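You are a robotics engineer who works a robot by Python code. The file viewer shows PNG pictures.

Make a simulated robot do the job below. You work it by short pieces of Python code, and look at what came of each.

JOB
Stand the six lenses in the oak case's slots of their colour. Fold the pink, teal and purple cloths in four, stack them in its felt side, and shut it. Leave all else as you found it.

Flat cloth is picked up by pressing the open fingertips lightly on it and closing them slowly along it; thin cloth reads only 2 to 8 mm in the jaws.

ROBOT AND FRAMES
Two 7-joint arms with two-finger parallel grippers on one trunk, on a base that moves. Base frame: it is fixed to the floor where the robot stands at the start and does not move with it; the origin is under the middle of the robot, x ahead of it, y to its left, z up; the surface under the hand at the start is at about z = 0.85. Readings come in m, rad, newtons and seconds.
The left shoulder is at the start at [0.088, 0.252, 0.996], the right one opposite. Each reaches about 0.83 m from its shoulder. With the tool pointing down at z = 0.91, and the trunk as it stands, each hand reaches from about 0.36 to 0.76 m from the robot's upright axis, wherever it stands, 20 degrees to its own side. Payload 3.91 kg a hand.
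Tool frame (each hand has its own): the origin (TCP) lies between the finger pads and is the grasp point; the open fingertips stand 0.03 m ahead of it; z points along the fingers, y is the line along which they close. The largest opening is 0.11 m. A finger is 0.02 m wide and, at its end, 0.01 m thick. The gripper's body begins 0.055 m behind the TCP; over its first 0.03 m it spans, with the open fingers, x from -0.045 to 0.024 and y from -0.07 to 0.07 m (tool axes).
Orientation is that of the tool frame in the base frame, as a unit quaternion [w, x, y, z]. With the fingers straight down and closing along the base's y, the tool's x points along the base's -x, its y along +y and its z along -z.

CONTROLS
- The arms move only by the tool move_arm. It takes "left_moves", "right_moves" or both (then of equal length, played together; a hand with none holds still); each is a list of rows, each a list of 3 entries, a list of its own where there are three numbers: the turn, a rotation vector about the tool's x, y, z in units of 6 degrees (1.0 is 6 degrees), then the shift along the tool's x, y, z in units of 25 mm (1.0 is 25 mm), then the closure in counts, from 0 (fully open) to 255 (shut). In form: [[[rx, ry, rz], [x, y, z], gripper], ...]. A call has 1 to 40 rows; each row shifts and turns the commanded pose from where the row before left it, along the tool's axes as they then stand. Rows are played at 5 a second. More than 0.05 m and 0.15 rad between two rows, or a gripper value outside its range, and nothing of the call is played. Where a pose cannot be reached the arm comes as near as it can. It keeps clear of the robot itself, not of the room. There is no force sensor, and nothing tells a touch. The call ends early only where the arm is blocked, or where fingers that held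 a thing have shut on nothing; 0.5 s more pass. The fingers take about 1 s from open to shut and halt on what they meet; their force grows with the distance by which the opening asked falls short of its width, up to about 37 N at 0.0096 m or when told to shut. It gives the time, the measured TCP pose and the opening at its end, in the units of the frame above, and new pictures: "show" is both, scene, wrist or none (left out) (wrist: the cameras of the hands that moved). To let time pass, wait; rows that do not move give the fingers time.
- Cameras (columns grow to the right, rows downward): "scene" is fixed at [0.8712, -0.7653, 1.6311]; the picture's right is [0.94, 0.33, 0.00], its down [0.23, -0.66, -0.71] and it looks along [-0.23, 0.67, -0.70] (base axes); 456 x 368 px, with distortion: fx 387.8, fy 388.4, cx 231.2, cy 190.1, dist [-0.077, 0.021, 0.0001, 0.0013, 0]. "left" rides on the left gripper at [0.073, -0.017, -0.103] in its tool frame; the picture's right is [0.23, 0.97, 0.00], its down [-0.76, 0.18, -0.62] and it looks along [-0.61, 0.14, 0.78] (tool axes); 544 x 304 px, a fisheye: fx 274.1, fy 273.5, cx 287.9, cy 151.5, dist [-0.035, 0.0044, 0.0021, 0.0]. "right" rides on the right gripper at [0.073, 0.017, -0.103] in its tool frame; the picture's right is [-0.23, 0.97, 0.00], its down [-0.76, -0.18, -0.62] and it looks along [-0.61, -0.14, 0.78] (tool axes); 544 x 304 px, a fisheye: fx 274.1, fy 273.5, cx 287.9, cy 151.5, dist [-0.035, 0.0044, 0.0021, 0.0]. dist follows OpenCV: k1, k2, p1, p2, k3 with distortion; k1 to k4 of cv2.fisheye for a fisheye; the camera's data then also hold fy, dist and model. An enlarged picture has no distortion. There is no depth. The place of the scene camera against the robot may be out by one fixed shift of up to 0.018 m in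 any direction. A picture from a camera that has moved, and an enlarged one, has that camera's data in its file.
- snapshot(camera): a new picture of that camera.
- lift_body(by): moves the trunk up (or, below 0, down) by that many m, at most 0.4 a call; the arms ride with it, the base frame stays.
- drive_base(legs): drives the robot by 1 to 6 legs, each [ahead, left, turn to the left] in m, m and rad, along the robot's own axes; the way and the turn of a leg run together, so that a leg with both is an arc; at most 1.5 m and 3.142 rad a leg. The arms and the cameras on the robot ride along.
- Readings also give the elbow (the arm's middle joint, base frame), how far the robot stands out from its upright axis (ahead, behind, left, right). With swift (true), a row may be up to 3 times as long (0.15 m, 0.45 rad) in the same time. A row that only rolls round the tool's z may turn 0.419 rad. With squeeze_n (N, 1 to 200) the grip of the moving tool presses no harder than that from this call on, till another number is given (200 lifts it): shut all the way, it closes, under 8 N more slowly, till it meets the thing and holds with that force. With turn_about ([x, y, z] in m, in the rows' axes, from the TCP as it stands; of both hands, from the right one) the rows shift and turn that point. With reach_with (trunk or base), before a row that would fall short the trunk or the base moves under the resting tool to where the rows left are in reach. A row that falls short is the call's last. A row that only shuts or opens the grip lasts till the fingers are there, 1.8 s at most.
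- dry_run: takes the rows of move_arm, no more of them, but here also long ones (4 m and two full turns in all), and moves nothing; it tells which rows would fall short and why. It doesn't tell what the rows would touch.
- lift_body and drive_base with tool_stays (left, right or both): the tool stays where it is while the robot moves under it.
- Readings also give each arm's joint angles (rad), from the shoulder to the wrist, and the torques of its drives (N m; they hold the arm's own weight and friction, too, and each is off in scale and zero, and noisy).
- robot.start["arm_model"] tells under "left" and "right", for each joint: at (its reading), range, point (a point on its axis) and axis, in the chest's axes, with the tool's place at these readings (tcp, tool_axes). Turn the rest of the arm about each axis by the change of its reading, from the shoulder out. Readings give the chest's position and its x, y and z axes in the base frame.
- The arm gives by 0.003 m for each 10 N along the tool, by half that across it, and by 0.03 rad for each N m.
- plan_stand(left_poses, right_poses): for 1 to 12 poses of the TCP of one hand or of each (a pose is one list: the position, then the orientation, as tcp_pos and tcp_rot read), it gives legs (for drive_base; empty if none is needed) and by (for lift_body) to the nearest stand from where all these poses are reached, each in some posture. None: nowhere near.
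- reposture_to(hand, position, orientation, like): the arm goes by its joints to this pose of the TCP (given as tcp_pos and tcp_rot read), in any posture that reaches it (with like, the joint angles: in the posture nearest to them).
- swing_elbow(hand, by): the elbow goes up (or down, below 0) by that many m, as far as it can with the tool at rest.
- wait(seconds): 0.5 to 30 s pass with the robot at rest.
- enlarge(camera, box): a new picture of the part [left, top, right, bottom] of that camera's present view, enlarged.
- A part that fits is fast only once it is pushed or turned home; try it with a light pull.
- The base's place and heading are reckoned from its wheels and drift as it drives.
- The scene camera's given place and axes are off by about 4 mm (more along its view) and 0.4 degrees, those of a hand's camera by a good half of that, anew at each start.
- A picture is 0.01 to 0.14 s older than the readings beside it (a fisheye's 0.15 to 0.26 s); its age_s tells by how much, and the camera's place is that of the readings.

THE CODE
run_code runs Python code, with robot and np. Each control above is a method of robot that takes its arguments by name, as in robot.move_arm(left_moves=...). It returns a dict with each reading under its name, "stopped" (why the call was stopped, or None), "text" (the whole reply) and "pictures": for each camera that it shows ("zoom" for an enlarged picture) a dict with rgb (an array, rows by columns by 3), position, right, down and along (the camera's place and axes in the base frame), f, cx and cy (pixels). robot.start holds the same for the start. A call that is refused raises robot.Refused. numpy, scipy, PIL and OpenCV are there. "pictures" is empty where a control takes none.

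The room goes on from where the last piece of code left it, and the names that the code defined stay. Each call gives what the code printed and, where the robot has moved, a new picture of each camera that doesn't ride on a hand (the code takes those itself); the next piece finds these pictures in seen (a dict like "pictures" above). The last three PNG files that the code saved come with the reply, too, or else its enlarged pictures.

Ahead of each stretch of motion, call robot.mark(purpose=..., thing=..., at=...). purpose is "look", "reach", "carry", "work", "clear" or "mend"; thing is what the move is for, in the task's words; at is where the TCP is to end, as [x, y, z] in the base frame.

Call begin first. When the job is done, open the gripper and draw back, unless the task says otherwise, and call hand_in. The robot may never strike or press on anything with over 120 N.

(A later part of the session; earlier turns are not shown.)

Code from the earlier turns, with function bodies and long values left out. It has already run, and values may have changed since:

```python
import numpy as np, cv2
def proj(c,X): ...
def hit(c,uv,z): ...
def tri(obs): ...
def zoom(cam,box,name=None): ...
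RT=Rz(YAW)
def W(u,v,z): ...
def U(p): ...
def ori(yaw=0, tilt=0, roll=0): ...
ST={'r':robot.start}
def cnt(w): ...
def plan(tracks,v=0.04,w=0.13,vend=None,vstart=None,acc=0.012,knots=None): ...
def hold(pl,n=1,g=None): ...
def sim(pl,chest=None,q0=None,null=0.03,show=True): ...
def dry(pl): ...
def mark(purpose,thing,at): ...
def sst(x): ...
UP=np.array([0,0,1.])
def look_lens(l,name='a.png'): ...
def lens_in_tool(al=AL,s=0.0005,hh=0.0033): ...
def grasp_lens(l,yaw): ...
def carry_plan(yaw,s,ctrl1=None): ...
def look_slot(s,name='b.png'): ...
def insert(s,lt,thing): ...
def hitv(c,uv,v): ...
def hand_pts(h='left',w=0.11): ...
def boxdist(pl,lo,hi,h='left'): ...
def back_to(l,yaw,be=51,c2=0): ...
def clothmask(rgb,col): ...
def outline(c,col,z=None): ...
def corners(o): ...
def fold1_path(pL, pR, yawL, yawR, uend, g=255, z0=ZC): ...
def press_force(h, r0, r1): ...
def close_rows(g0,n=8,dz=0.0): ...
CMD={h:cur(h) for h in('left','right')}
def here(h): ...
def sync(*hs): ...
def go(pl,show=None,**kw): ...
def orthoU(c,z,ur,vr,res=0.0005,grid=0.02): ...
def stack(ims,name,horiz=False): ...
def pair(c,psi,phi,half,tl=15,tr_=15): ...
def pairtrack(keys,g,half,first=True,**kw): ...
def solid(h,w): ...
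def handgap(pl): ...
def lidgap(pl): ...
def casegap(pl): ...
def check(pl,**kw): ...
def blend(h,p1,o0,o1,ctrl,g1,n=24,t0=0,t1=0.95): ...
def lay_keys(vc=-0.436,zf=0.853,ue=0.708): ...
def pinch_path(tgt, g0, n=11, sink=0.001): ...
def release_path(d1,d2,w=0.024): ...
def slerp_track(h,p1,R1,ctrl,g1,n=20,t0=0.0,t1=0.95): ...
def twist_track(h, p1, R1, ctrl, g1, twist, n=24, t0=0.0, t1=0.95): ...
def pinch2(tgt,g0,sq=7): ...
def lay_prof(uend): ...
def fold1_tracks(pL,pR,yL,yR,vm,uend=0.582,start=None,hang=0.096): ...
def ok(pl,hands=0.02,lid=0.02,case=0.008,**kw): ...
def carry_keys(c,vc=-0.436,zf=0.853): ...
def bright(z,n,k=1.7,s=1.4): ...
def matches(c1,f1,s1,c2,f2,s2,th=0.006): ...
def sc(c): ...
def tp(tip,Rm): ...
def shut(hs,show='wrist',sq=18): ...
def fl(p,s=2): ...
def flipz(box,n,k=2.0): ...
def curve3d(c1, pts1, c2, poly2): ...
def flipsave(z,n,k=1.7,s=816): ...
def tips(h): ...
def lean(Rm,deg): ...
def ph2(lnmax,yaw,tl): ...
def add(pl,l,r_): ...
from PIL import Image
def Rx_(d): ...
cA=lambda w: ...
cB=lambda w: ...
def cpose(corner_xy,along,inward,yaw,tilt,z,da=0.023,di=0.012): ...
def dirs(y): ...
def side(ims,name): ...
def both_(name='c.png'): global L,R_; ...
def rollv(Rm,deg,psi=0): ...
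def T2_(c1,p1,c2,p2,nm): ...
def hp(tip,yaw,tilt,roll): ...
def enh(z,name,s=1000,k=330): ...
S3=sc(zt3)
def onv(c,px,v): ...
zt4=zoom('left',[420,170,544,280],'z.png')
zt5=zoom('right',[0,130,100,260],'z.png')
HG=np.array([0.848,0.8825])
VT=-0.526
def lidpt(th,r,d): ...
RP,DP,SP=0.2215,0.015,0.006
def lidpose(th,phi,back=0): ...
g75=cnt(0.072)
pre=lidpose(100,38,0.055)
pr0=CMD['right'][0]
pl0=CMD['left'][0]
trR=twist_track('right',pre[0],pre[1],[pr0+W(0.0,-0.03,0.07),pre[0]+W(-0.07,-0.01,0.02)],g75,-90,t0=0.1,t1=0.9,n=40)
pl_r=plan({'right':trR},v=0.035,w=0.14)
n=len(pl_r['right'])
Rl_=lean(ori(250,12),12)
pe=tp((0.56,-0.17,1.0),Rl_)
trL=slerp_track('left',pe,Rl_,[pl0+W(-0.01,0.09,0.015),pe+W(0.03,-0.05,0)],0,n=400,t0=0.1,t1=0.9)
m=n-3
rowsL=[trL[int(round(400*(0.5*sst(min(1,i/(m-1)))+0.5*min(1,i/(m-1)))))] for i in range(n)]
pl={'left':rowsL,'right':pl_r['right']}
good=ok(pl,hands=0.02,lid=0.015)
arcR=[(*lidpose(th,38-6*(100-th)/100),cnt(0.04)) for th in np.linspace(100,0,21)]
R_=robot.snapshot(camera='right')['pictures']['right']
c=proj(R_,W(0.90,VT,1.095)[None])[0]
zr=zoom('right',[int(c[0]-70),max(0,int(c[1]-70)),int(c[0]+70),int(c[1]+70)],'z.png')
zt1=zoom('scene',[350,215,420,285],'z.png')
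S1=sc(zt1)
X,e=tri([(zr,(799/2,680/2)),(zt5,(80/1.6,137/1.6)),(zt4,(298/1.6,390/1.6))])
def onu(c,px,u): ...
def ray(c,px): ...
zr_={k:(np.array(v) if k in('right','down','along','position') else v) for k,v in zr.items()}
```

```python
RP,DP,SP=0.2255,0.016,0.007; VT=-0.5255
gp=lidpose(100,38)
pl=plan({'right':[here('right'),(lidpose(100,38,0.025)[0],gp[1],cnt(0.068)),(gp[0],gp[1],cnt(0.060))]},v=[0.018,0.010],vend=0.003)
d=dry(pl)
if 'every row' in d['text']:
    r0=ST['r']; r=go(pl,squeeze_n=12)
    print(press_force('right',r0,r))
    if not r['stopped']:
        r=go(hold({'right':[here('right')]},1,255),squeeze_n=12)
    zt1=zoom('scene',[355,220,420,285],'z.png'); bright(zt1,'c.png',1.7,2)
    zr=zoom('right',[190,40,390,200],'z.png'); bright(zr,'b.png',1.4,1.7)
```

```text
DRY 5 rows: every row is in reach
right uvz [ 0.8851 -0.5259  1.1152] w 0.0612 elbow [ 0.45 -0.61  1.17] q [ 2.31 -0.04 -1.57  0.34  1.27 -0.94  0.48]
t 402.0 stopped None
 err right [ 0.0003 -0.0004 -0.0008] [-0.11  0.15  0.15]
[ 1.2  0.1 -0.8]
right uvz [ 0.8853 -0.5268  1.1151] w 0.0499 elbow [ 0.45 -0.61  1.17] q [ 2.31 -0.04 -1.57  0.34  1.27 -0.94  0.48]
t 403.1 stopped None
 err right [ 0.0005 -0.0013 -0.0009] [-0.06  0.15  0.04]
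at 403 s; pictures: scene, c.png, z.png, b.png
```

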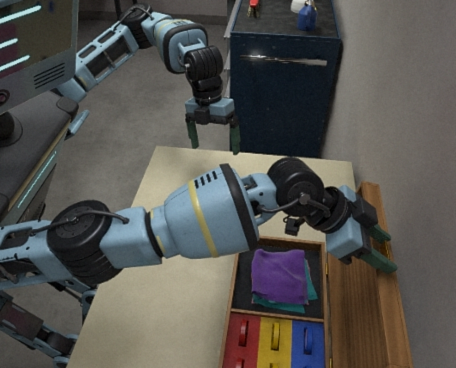

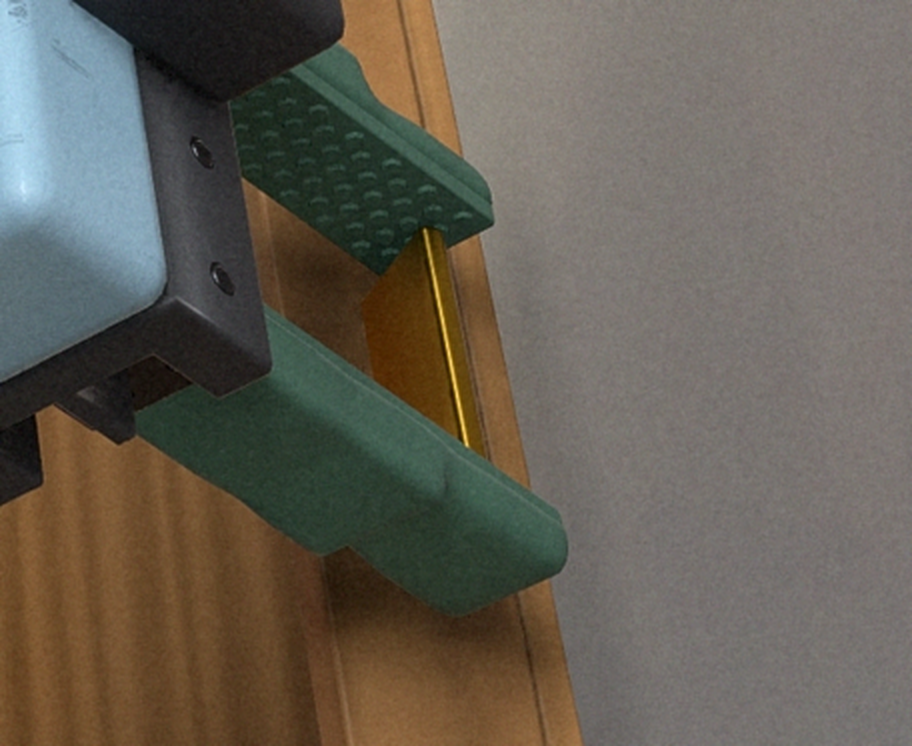

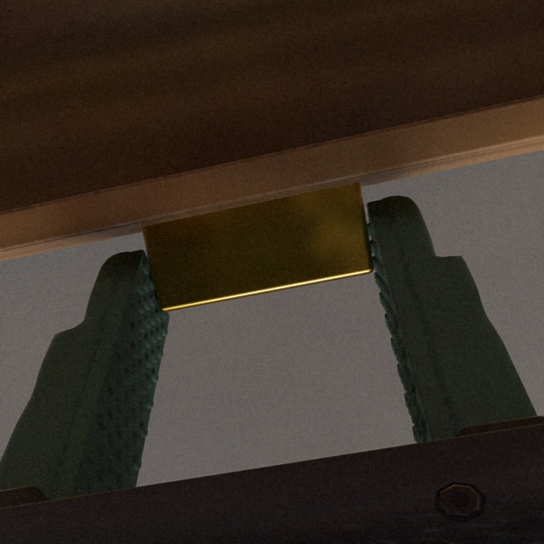

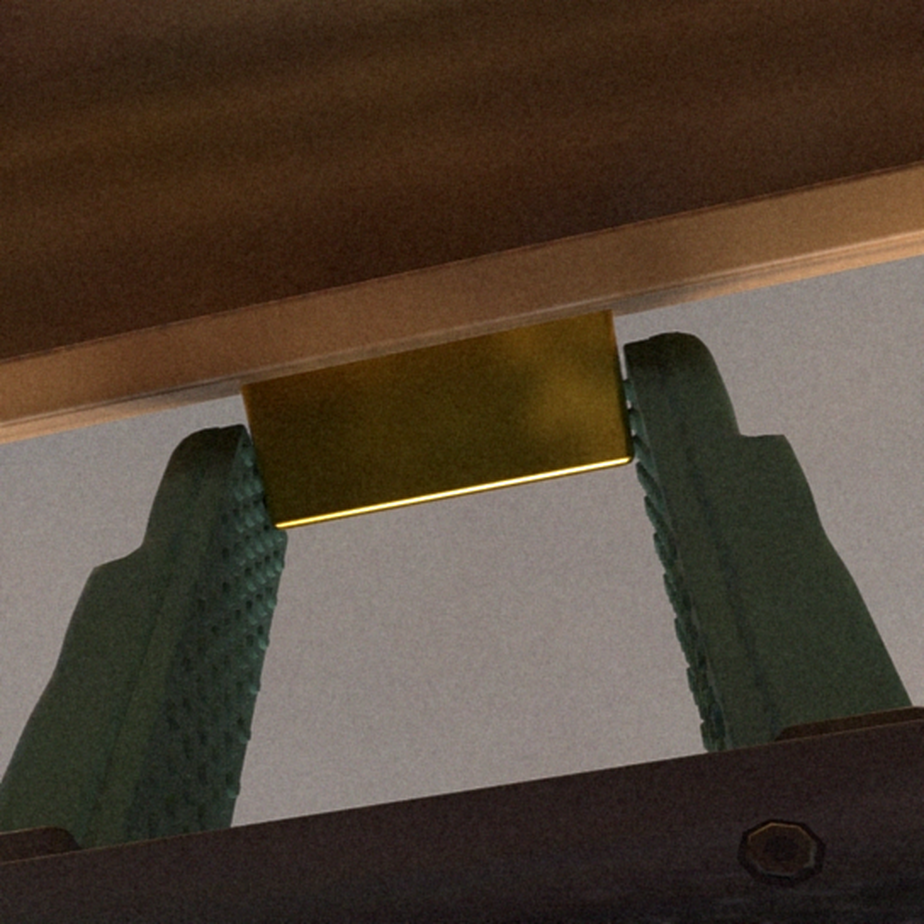

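```python
VT=-0.5262
def lp(th):
    global RP
    RP=0.2255-0.0015*min(1,(100-th)/40); return (*lidpose(th,38-6*(100-th)/100),255)
def swing(a,b,v,**kw): return plan({'right':[here('right')]+[lp(th) for th in np.linspace(a,b,int(abs(a-b)/2.5)+1)[1:]]},v=v,**kw)
pl=swing(100,52,0.02,acc=0.007)
d=dry(pl)
if 'every row' in d['text']:
    mark('work','lid of the oak case',lp(0)[0])
    r0=ST['r']; r=go(pl)
    zt1=zoom('scene',[230,150,400,368],'z.png'); bright(zt1,'c.png',1.5,2)
    zr=zoom('right',[190,40,390,200],'z.png'); bright(zr,'b.png',1.4,1.7)
```

```text
DRY 11 rows: every row is in reach
right uvz [ 0.7026 -0.5244  1.083 ] w 0.0499 elbow [ 0.41 -0.8   1.2 ] q [ 2.45  0.54 -1.74  1.76  0.94 -1.24  1.38]
t 405.7 stopped None
 err right [-0.0013  0.0018  0.0009] [ 0.09 -0.04 -0.01]
at 406 s; pictures: scene, c.png, z.png, b.png
```

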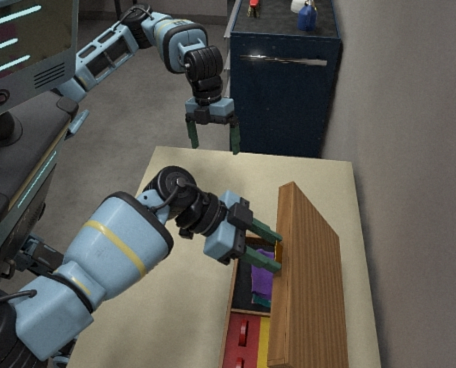

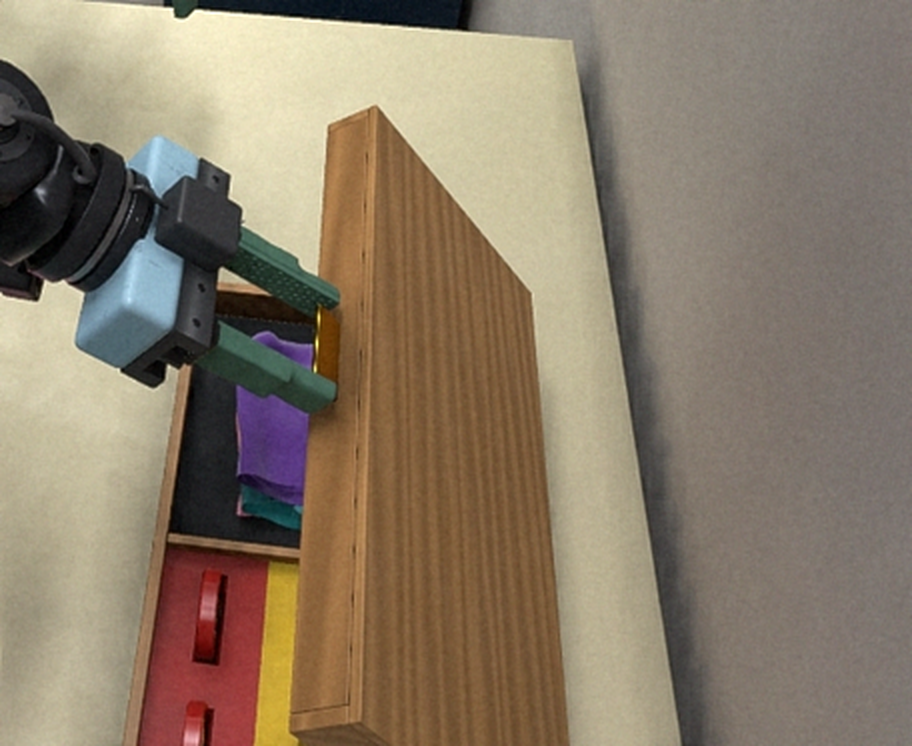

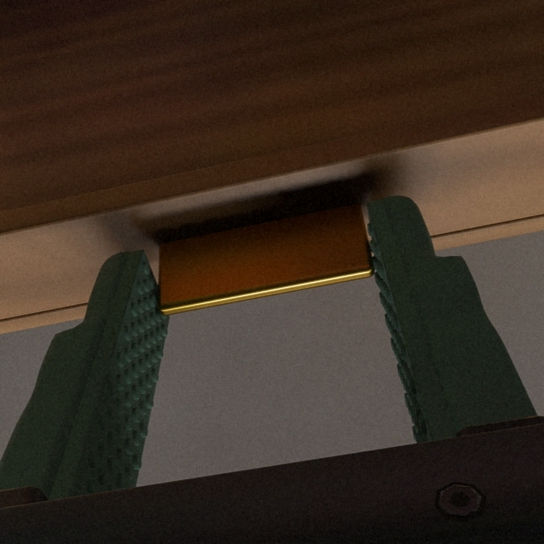

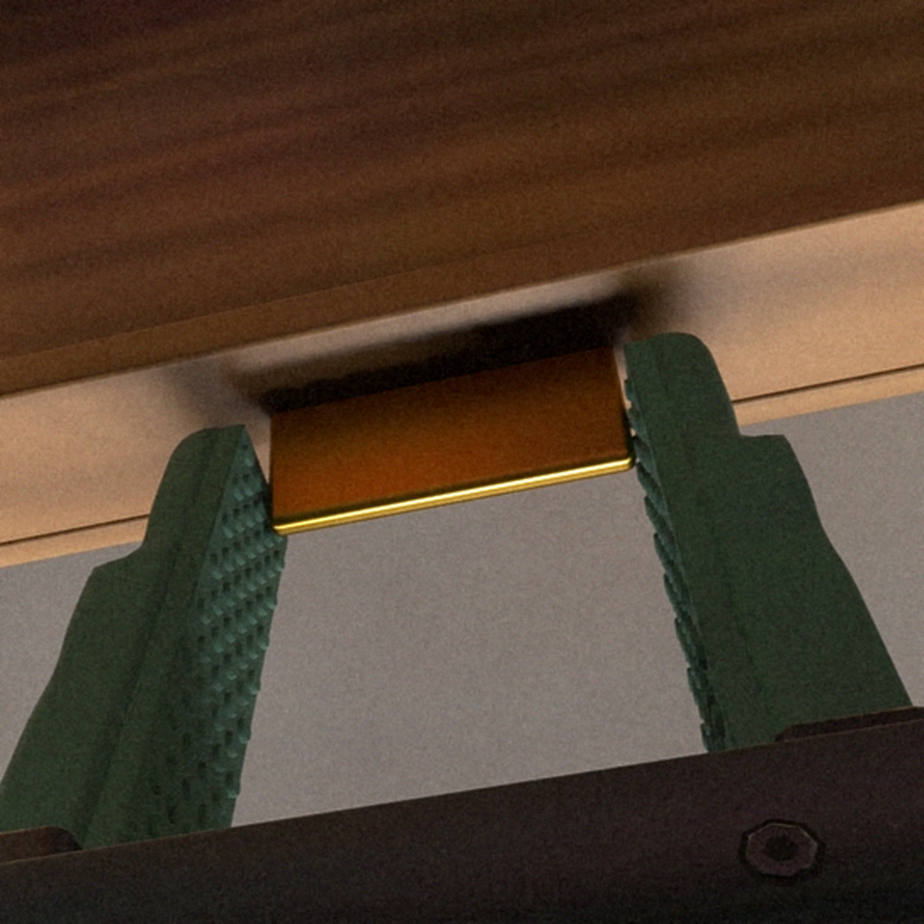

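```python
VT=-0.5248
pl=swing(52,4,0.018,acc=0.006)
d=dry(pl)
if 'every row' in d['text']:
    r0=ST['r']; r=go(pl)
    zt1=zoom('scene',[200,210,360,368],'z.png'); bright(zt1,'c.png',1.5,2)
    zr=zoom('right',[100,0,480,220],'z.png'); bright(zr,'b.png',1.4,2)
```

```text
DRY 12 rows: every row is in reach
right uvz [ 0.6044 -0.5234  0.9256] w 0.0499 elbow [ 0.41 -0.82  1.12] q [ 2.2   0.59 -1.91  2.17  0.46 -1.42  1.81]
t 408.3 stopped None
 err right [-0.0018  0.0014 -0.0008] [-0.03  0.35  0.1 ]
at 408 s; pictures: scene, c.png, z.png, b.png
```

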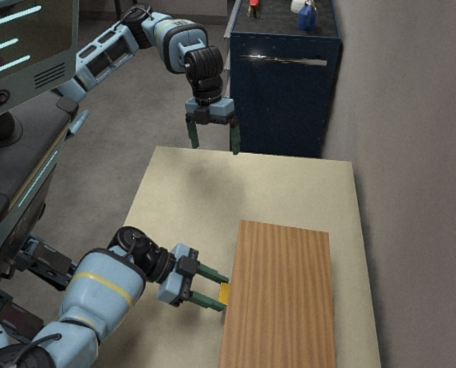

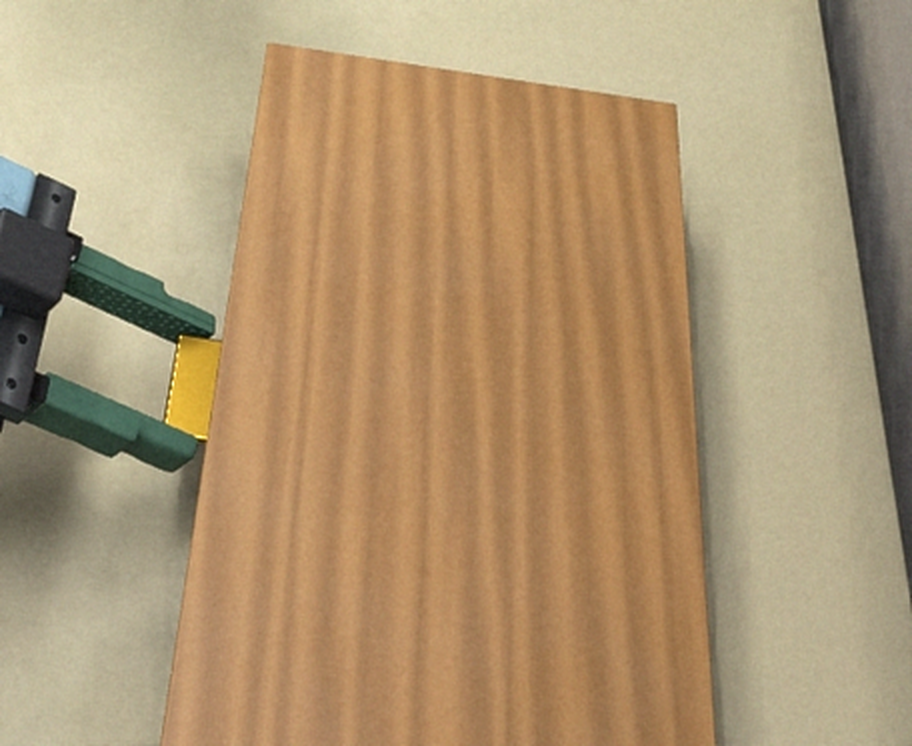

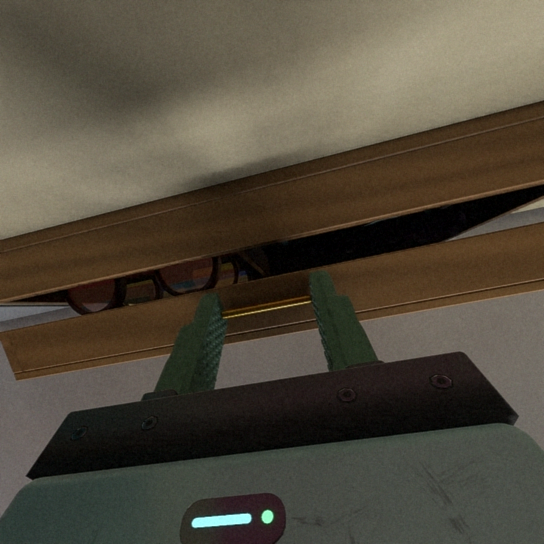

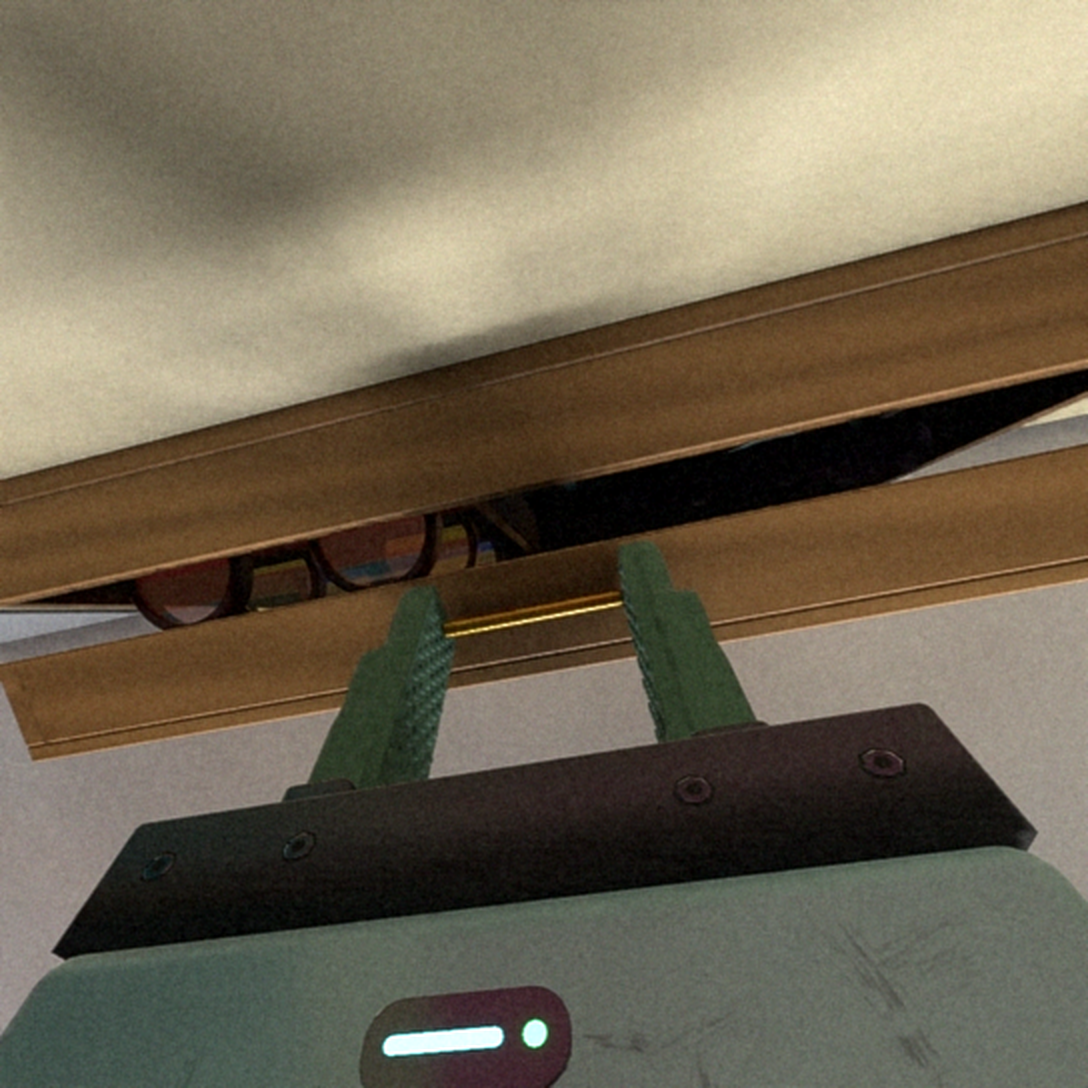

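```python
zr_={k:(np.array(v) if k in('right','down','along','position') else v) for k,v in zr.items()}
def atu(px,u):
    o,d=ray(zr_,(px[0]/2,px[1]/2)); return o+d*(u-o[0])/d[0]
a,b=atu((700,452),0.638),atu((713,519),0.639); print(a.round(4),b.round(4),atu((670,309),0.638).round(4))
gap=b[2]-a[2]; print(gap)
p0,R0=CMD['right']
if 0.008<gap<0.03:
    pl=plan({'right':[here('right'),(p0+W(-0.0018,0.0008,-gap-0.0012),R0,255)]},v=0.005,vend=0.002)
    r0=ST['r']; r=go(pl); print(press_force('right',r0,r))
    zr=zoom('right',[100,0,480,220],'z.png'); bright(zr,'b.png',1.4,2)
```

```text
[ 0.638  -0.4723  0.8814] [ 0.639  -0.4715  0.8999] [ 0.638  -0.4741  0.8429]
0.018441984850486093
right uvz [ 0.6028 -0.5235  0.9091] w 0.0499 elbow [ 0.42 -0.82  1.11] q [ 2.18  0.58 -1.94  2.16  0.42 -1.42  1.85]
t 409.6 stopped None
 err right [-0.0016  0.0005  0.0024] [ 0.2   0.12 -0.04]
[-1.5 -2.5  9.1]
at 410 s; pictures: scene, z.png, b.png
```

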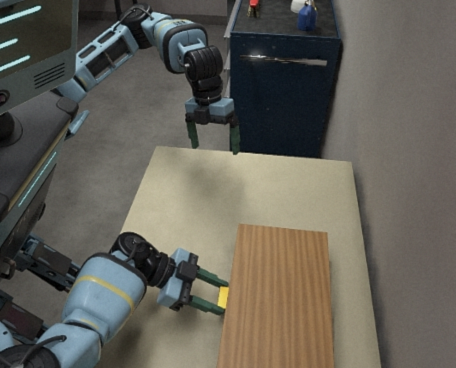

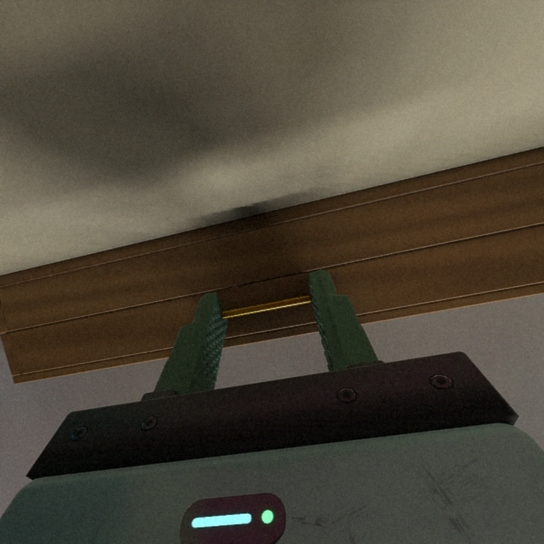

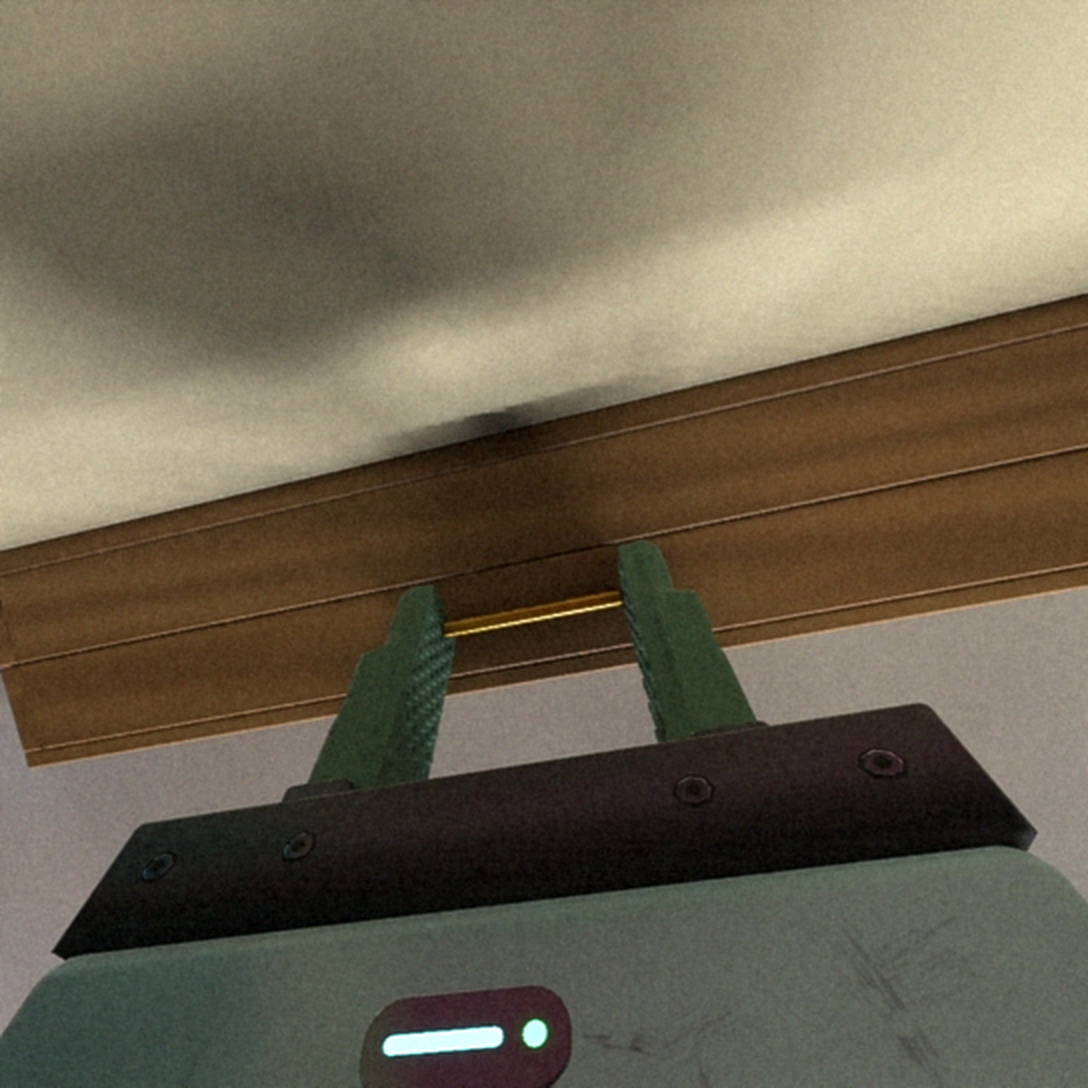

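```python
p0,R0=CMD['right']; Re=ori(0,35)
p1=plan({'right':[(p0+UP*0.002,R0,cnt(0.085)),(p0-R0[:,2]*0.04+UP*0.004,R0,0),(tp((0.55,-0.56,0.96),ori(0,48)),ori(0,48),0),(tp((0.53,-0.62,1.02),Re),Re,0)]},v=0.025)
pl={'right':[here('right'),(p0+UP*0.002,R0,cnt(0.085))]+p1['right'][0:]}
q=sim(pl); d=dry(pl)
if 'every row' in d['text']:
    mark('clear','lid of the oak case',pl['right'][-1][0])
    r=go(pl,squeeze_n=200)
    s=robot.snapshot(camera='scene')['pictures']['scene']; Image.fromarray(s['rgb']).resize((912,736),Image.LANCZOS).save('a.png')
    R_=robot.snapshot(camera='right')['pictures']['right']; Image.fromarray(R_['rgb']).resize((1088,608),Image.LANCZOS).save('b.png')
    c=proj(R_,W(0.638,-0.60,0.882)[None])[0]; print(c)
    zr=zoom('right',[int(c[0]-110),max(0,int(c[1]-60)),int(c[0]+110),int(c[1]+60)],'z.png'); bright(zr,'c.png',1.4,1.8)
    Image.fromarray(s['rgb']).resize((912,736),Image.LANCZOS).save('a.png'); Image.fromarray(R_['rgb']).resize((1088,608),Image.LANCZOS).save('b.png')
```

```text
right n 12 maxerr 0.0 min elbow z 1.101 min margin 0.08 q [ 2.42  0.98 -1.53  2.35  1.32 -1.54  1.38]
DRY 12 rows: every row is in reach
right uvz [ 0.5127 -0.6193  1.0444] w 0.1097 elbow [ 0.32 -0.91  1.18] q [ 2.52  0.97 -1.65  2.35  1.34 -1.48  1.4 ]
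t 412.5 stopped None
 err right [-0.0001  0.0007 -0.0002] [ 0.19  0.3  -0.16]
[306.3546  38.4016]
at 412 s; pictures: scene, c.png, a.png, b.png
```

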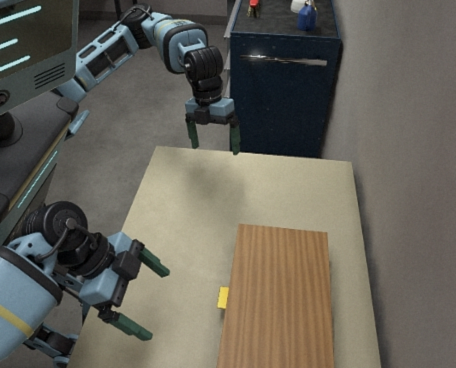

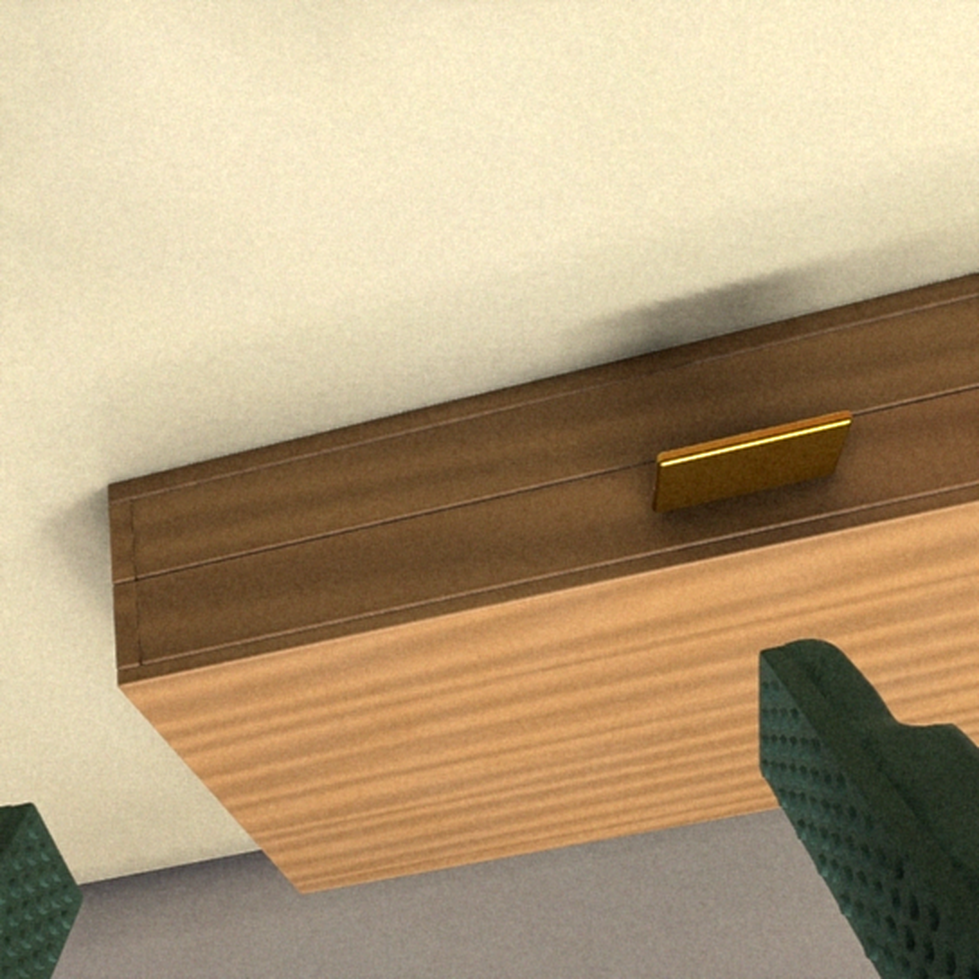

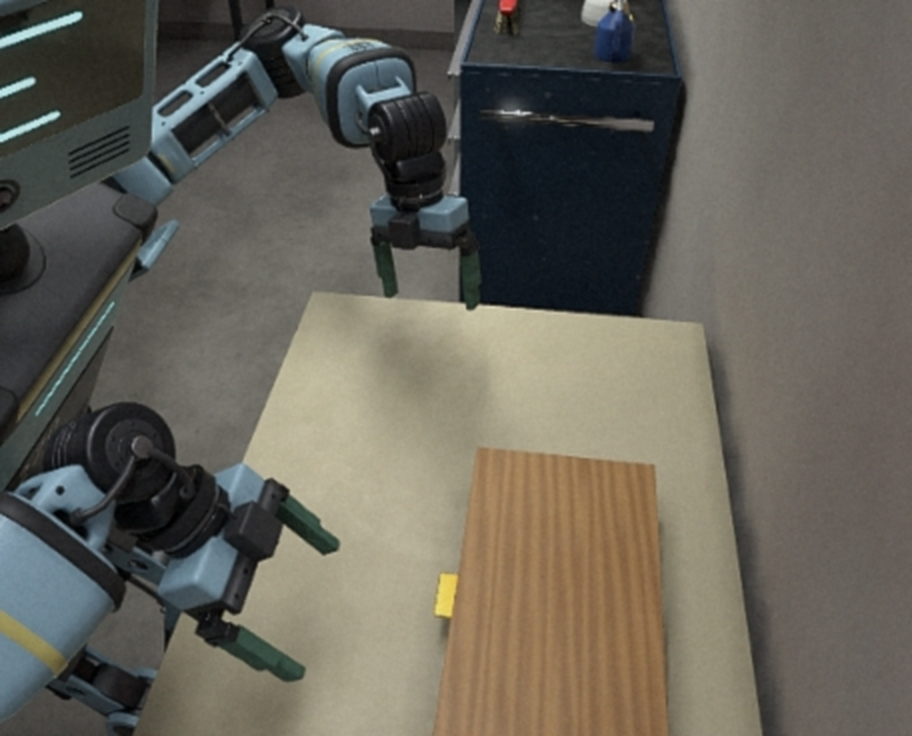

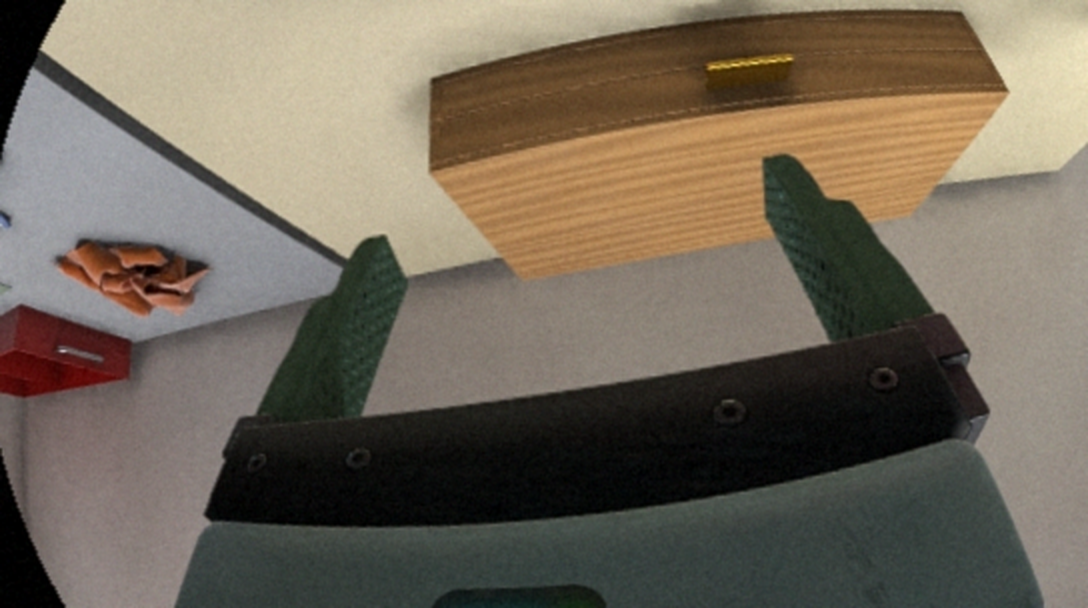

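Request:
hand_in()

```text
Handed in.
```

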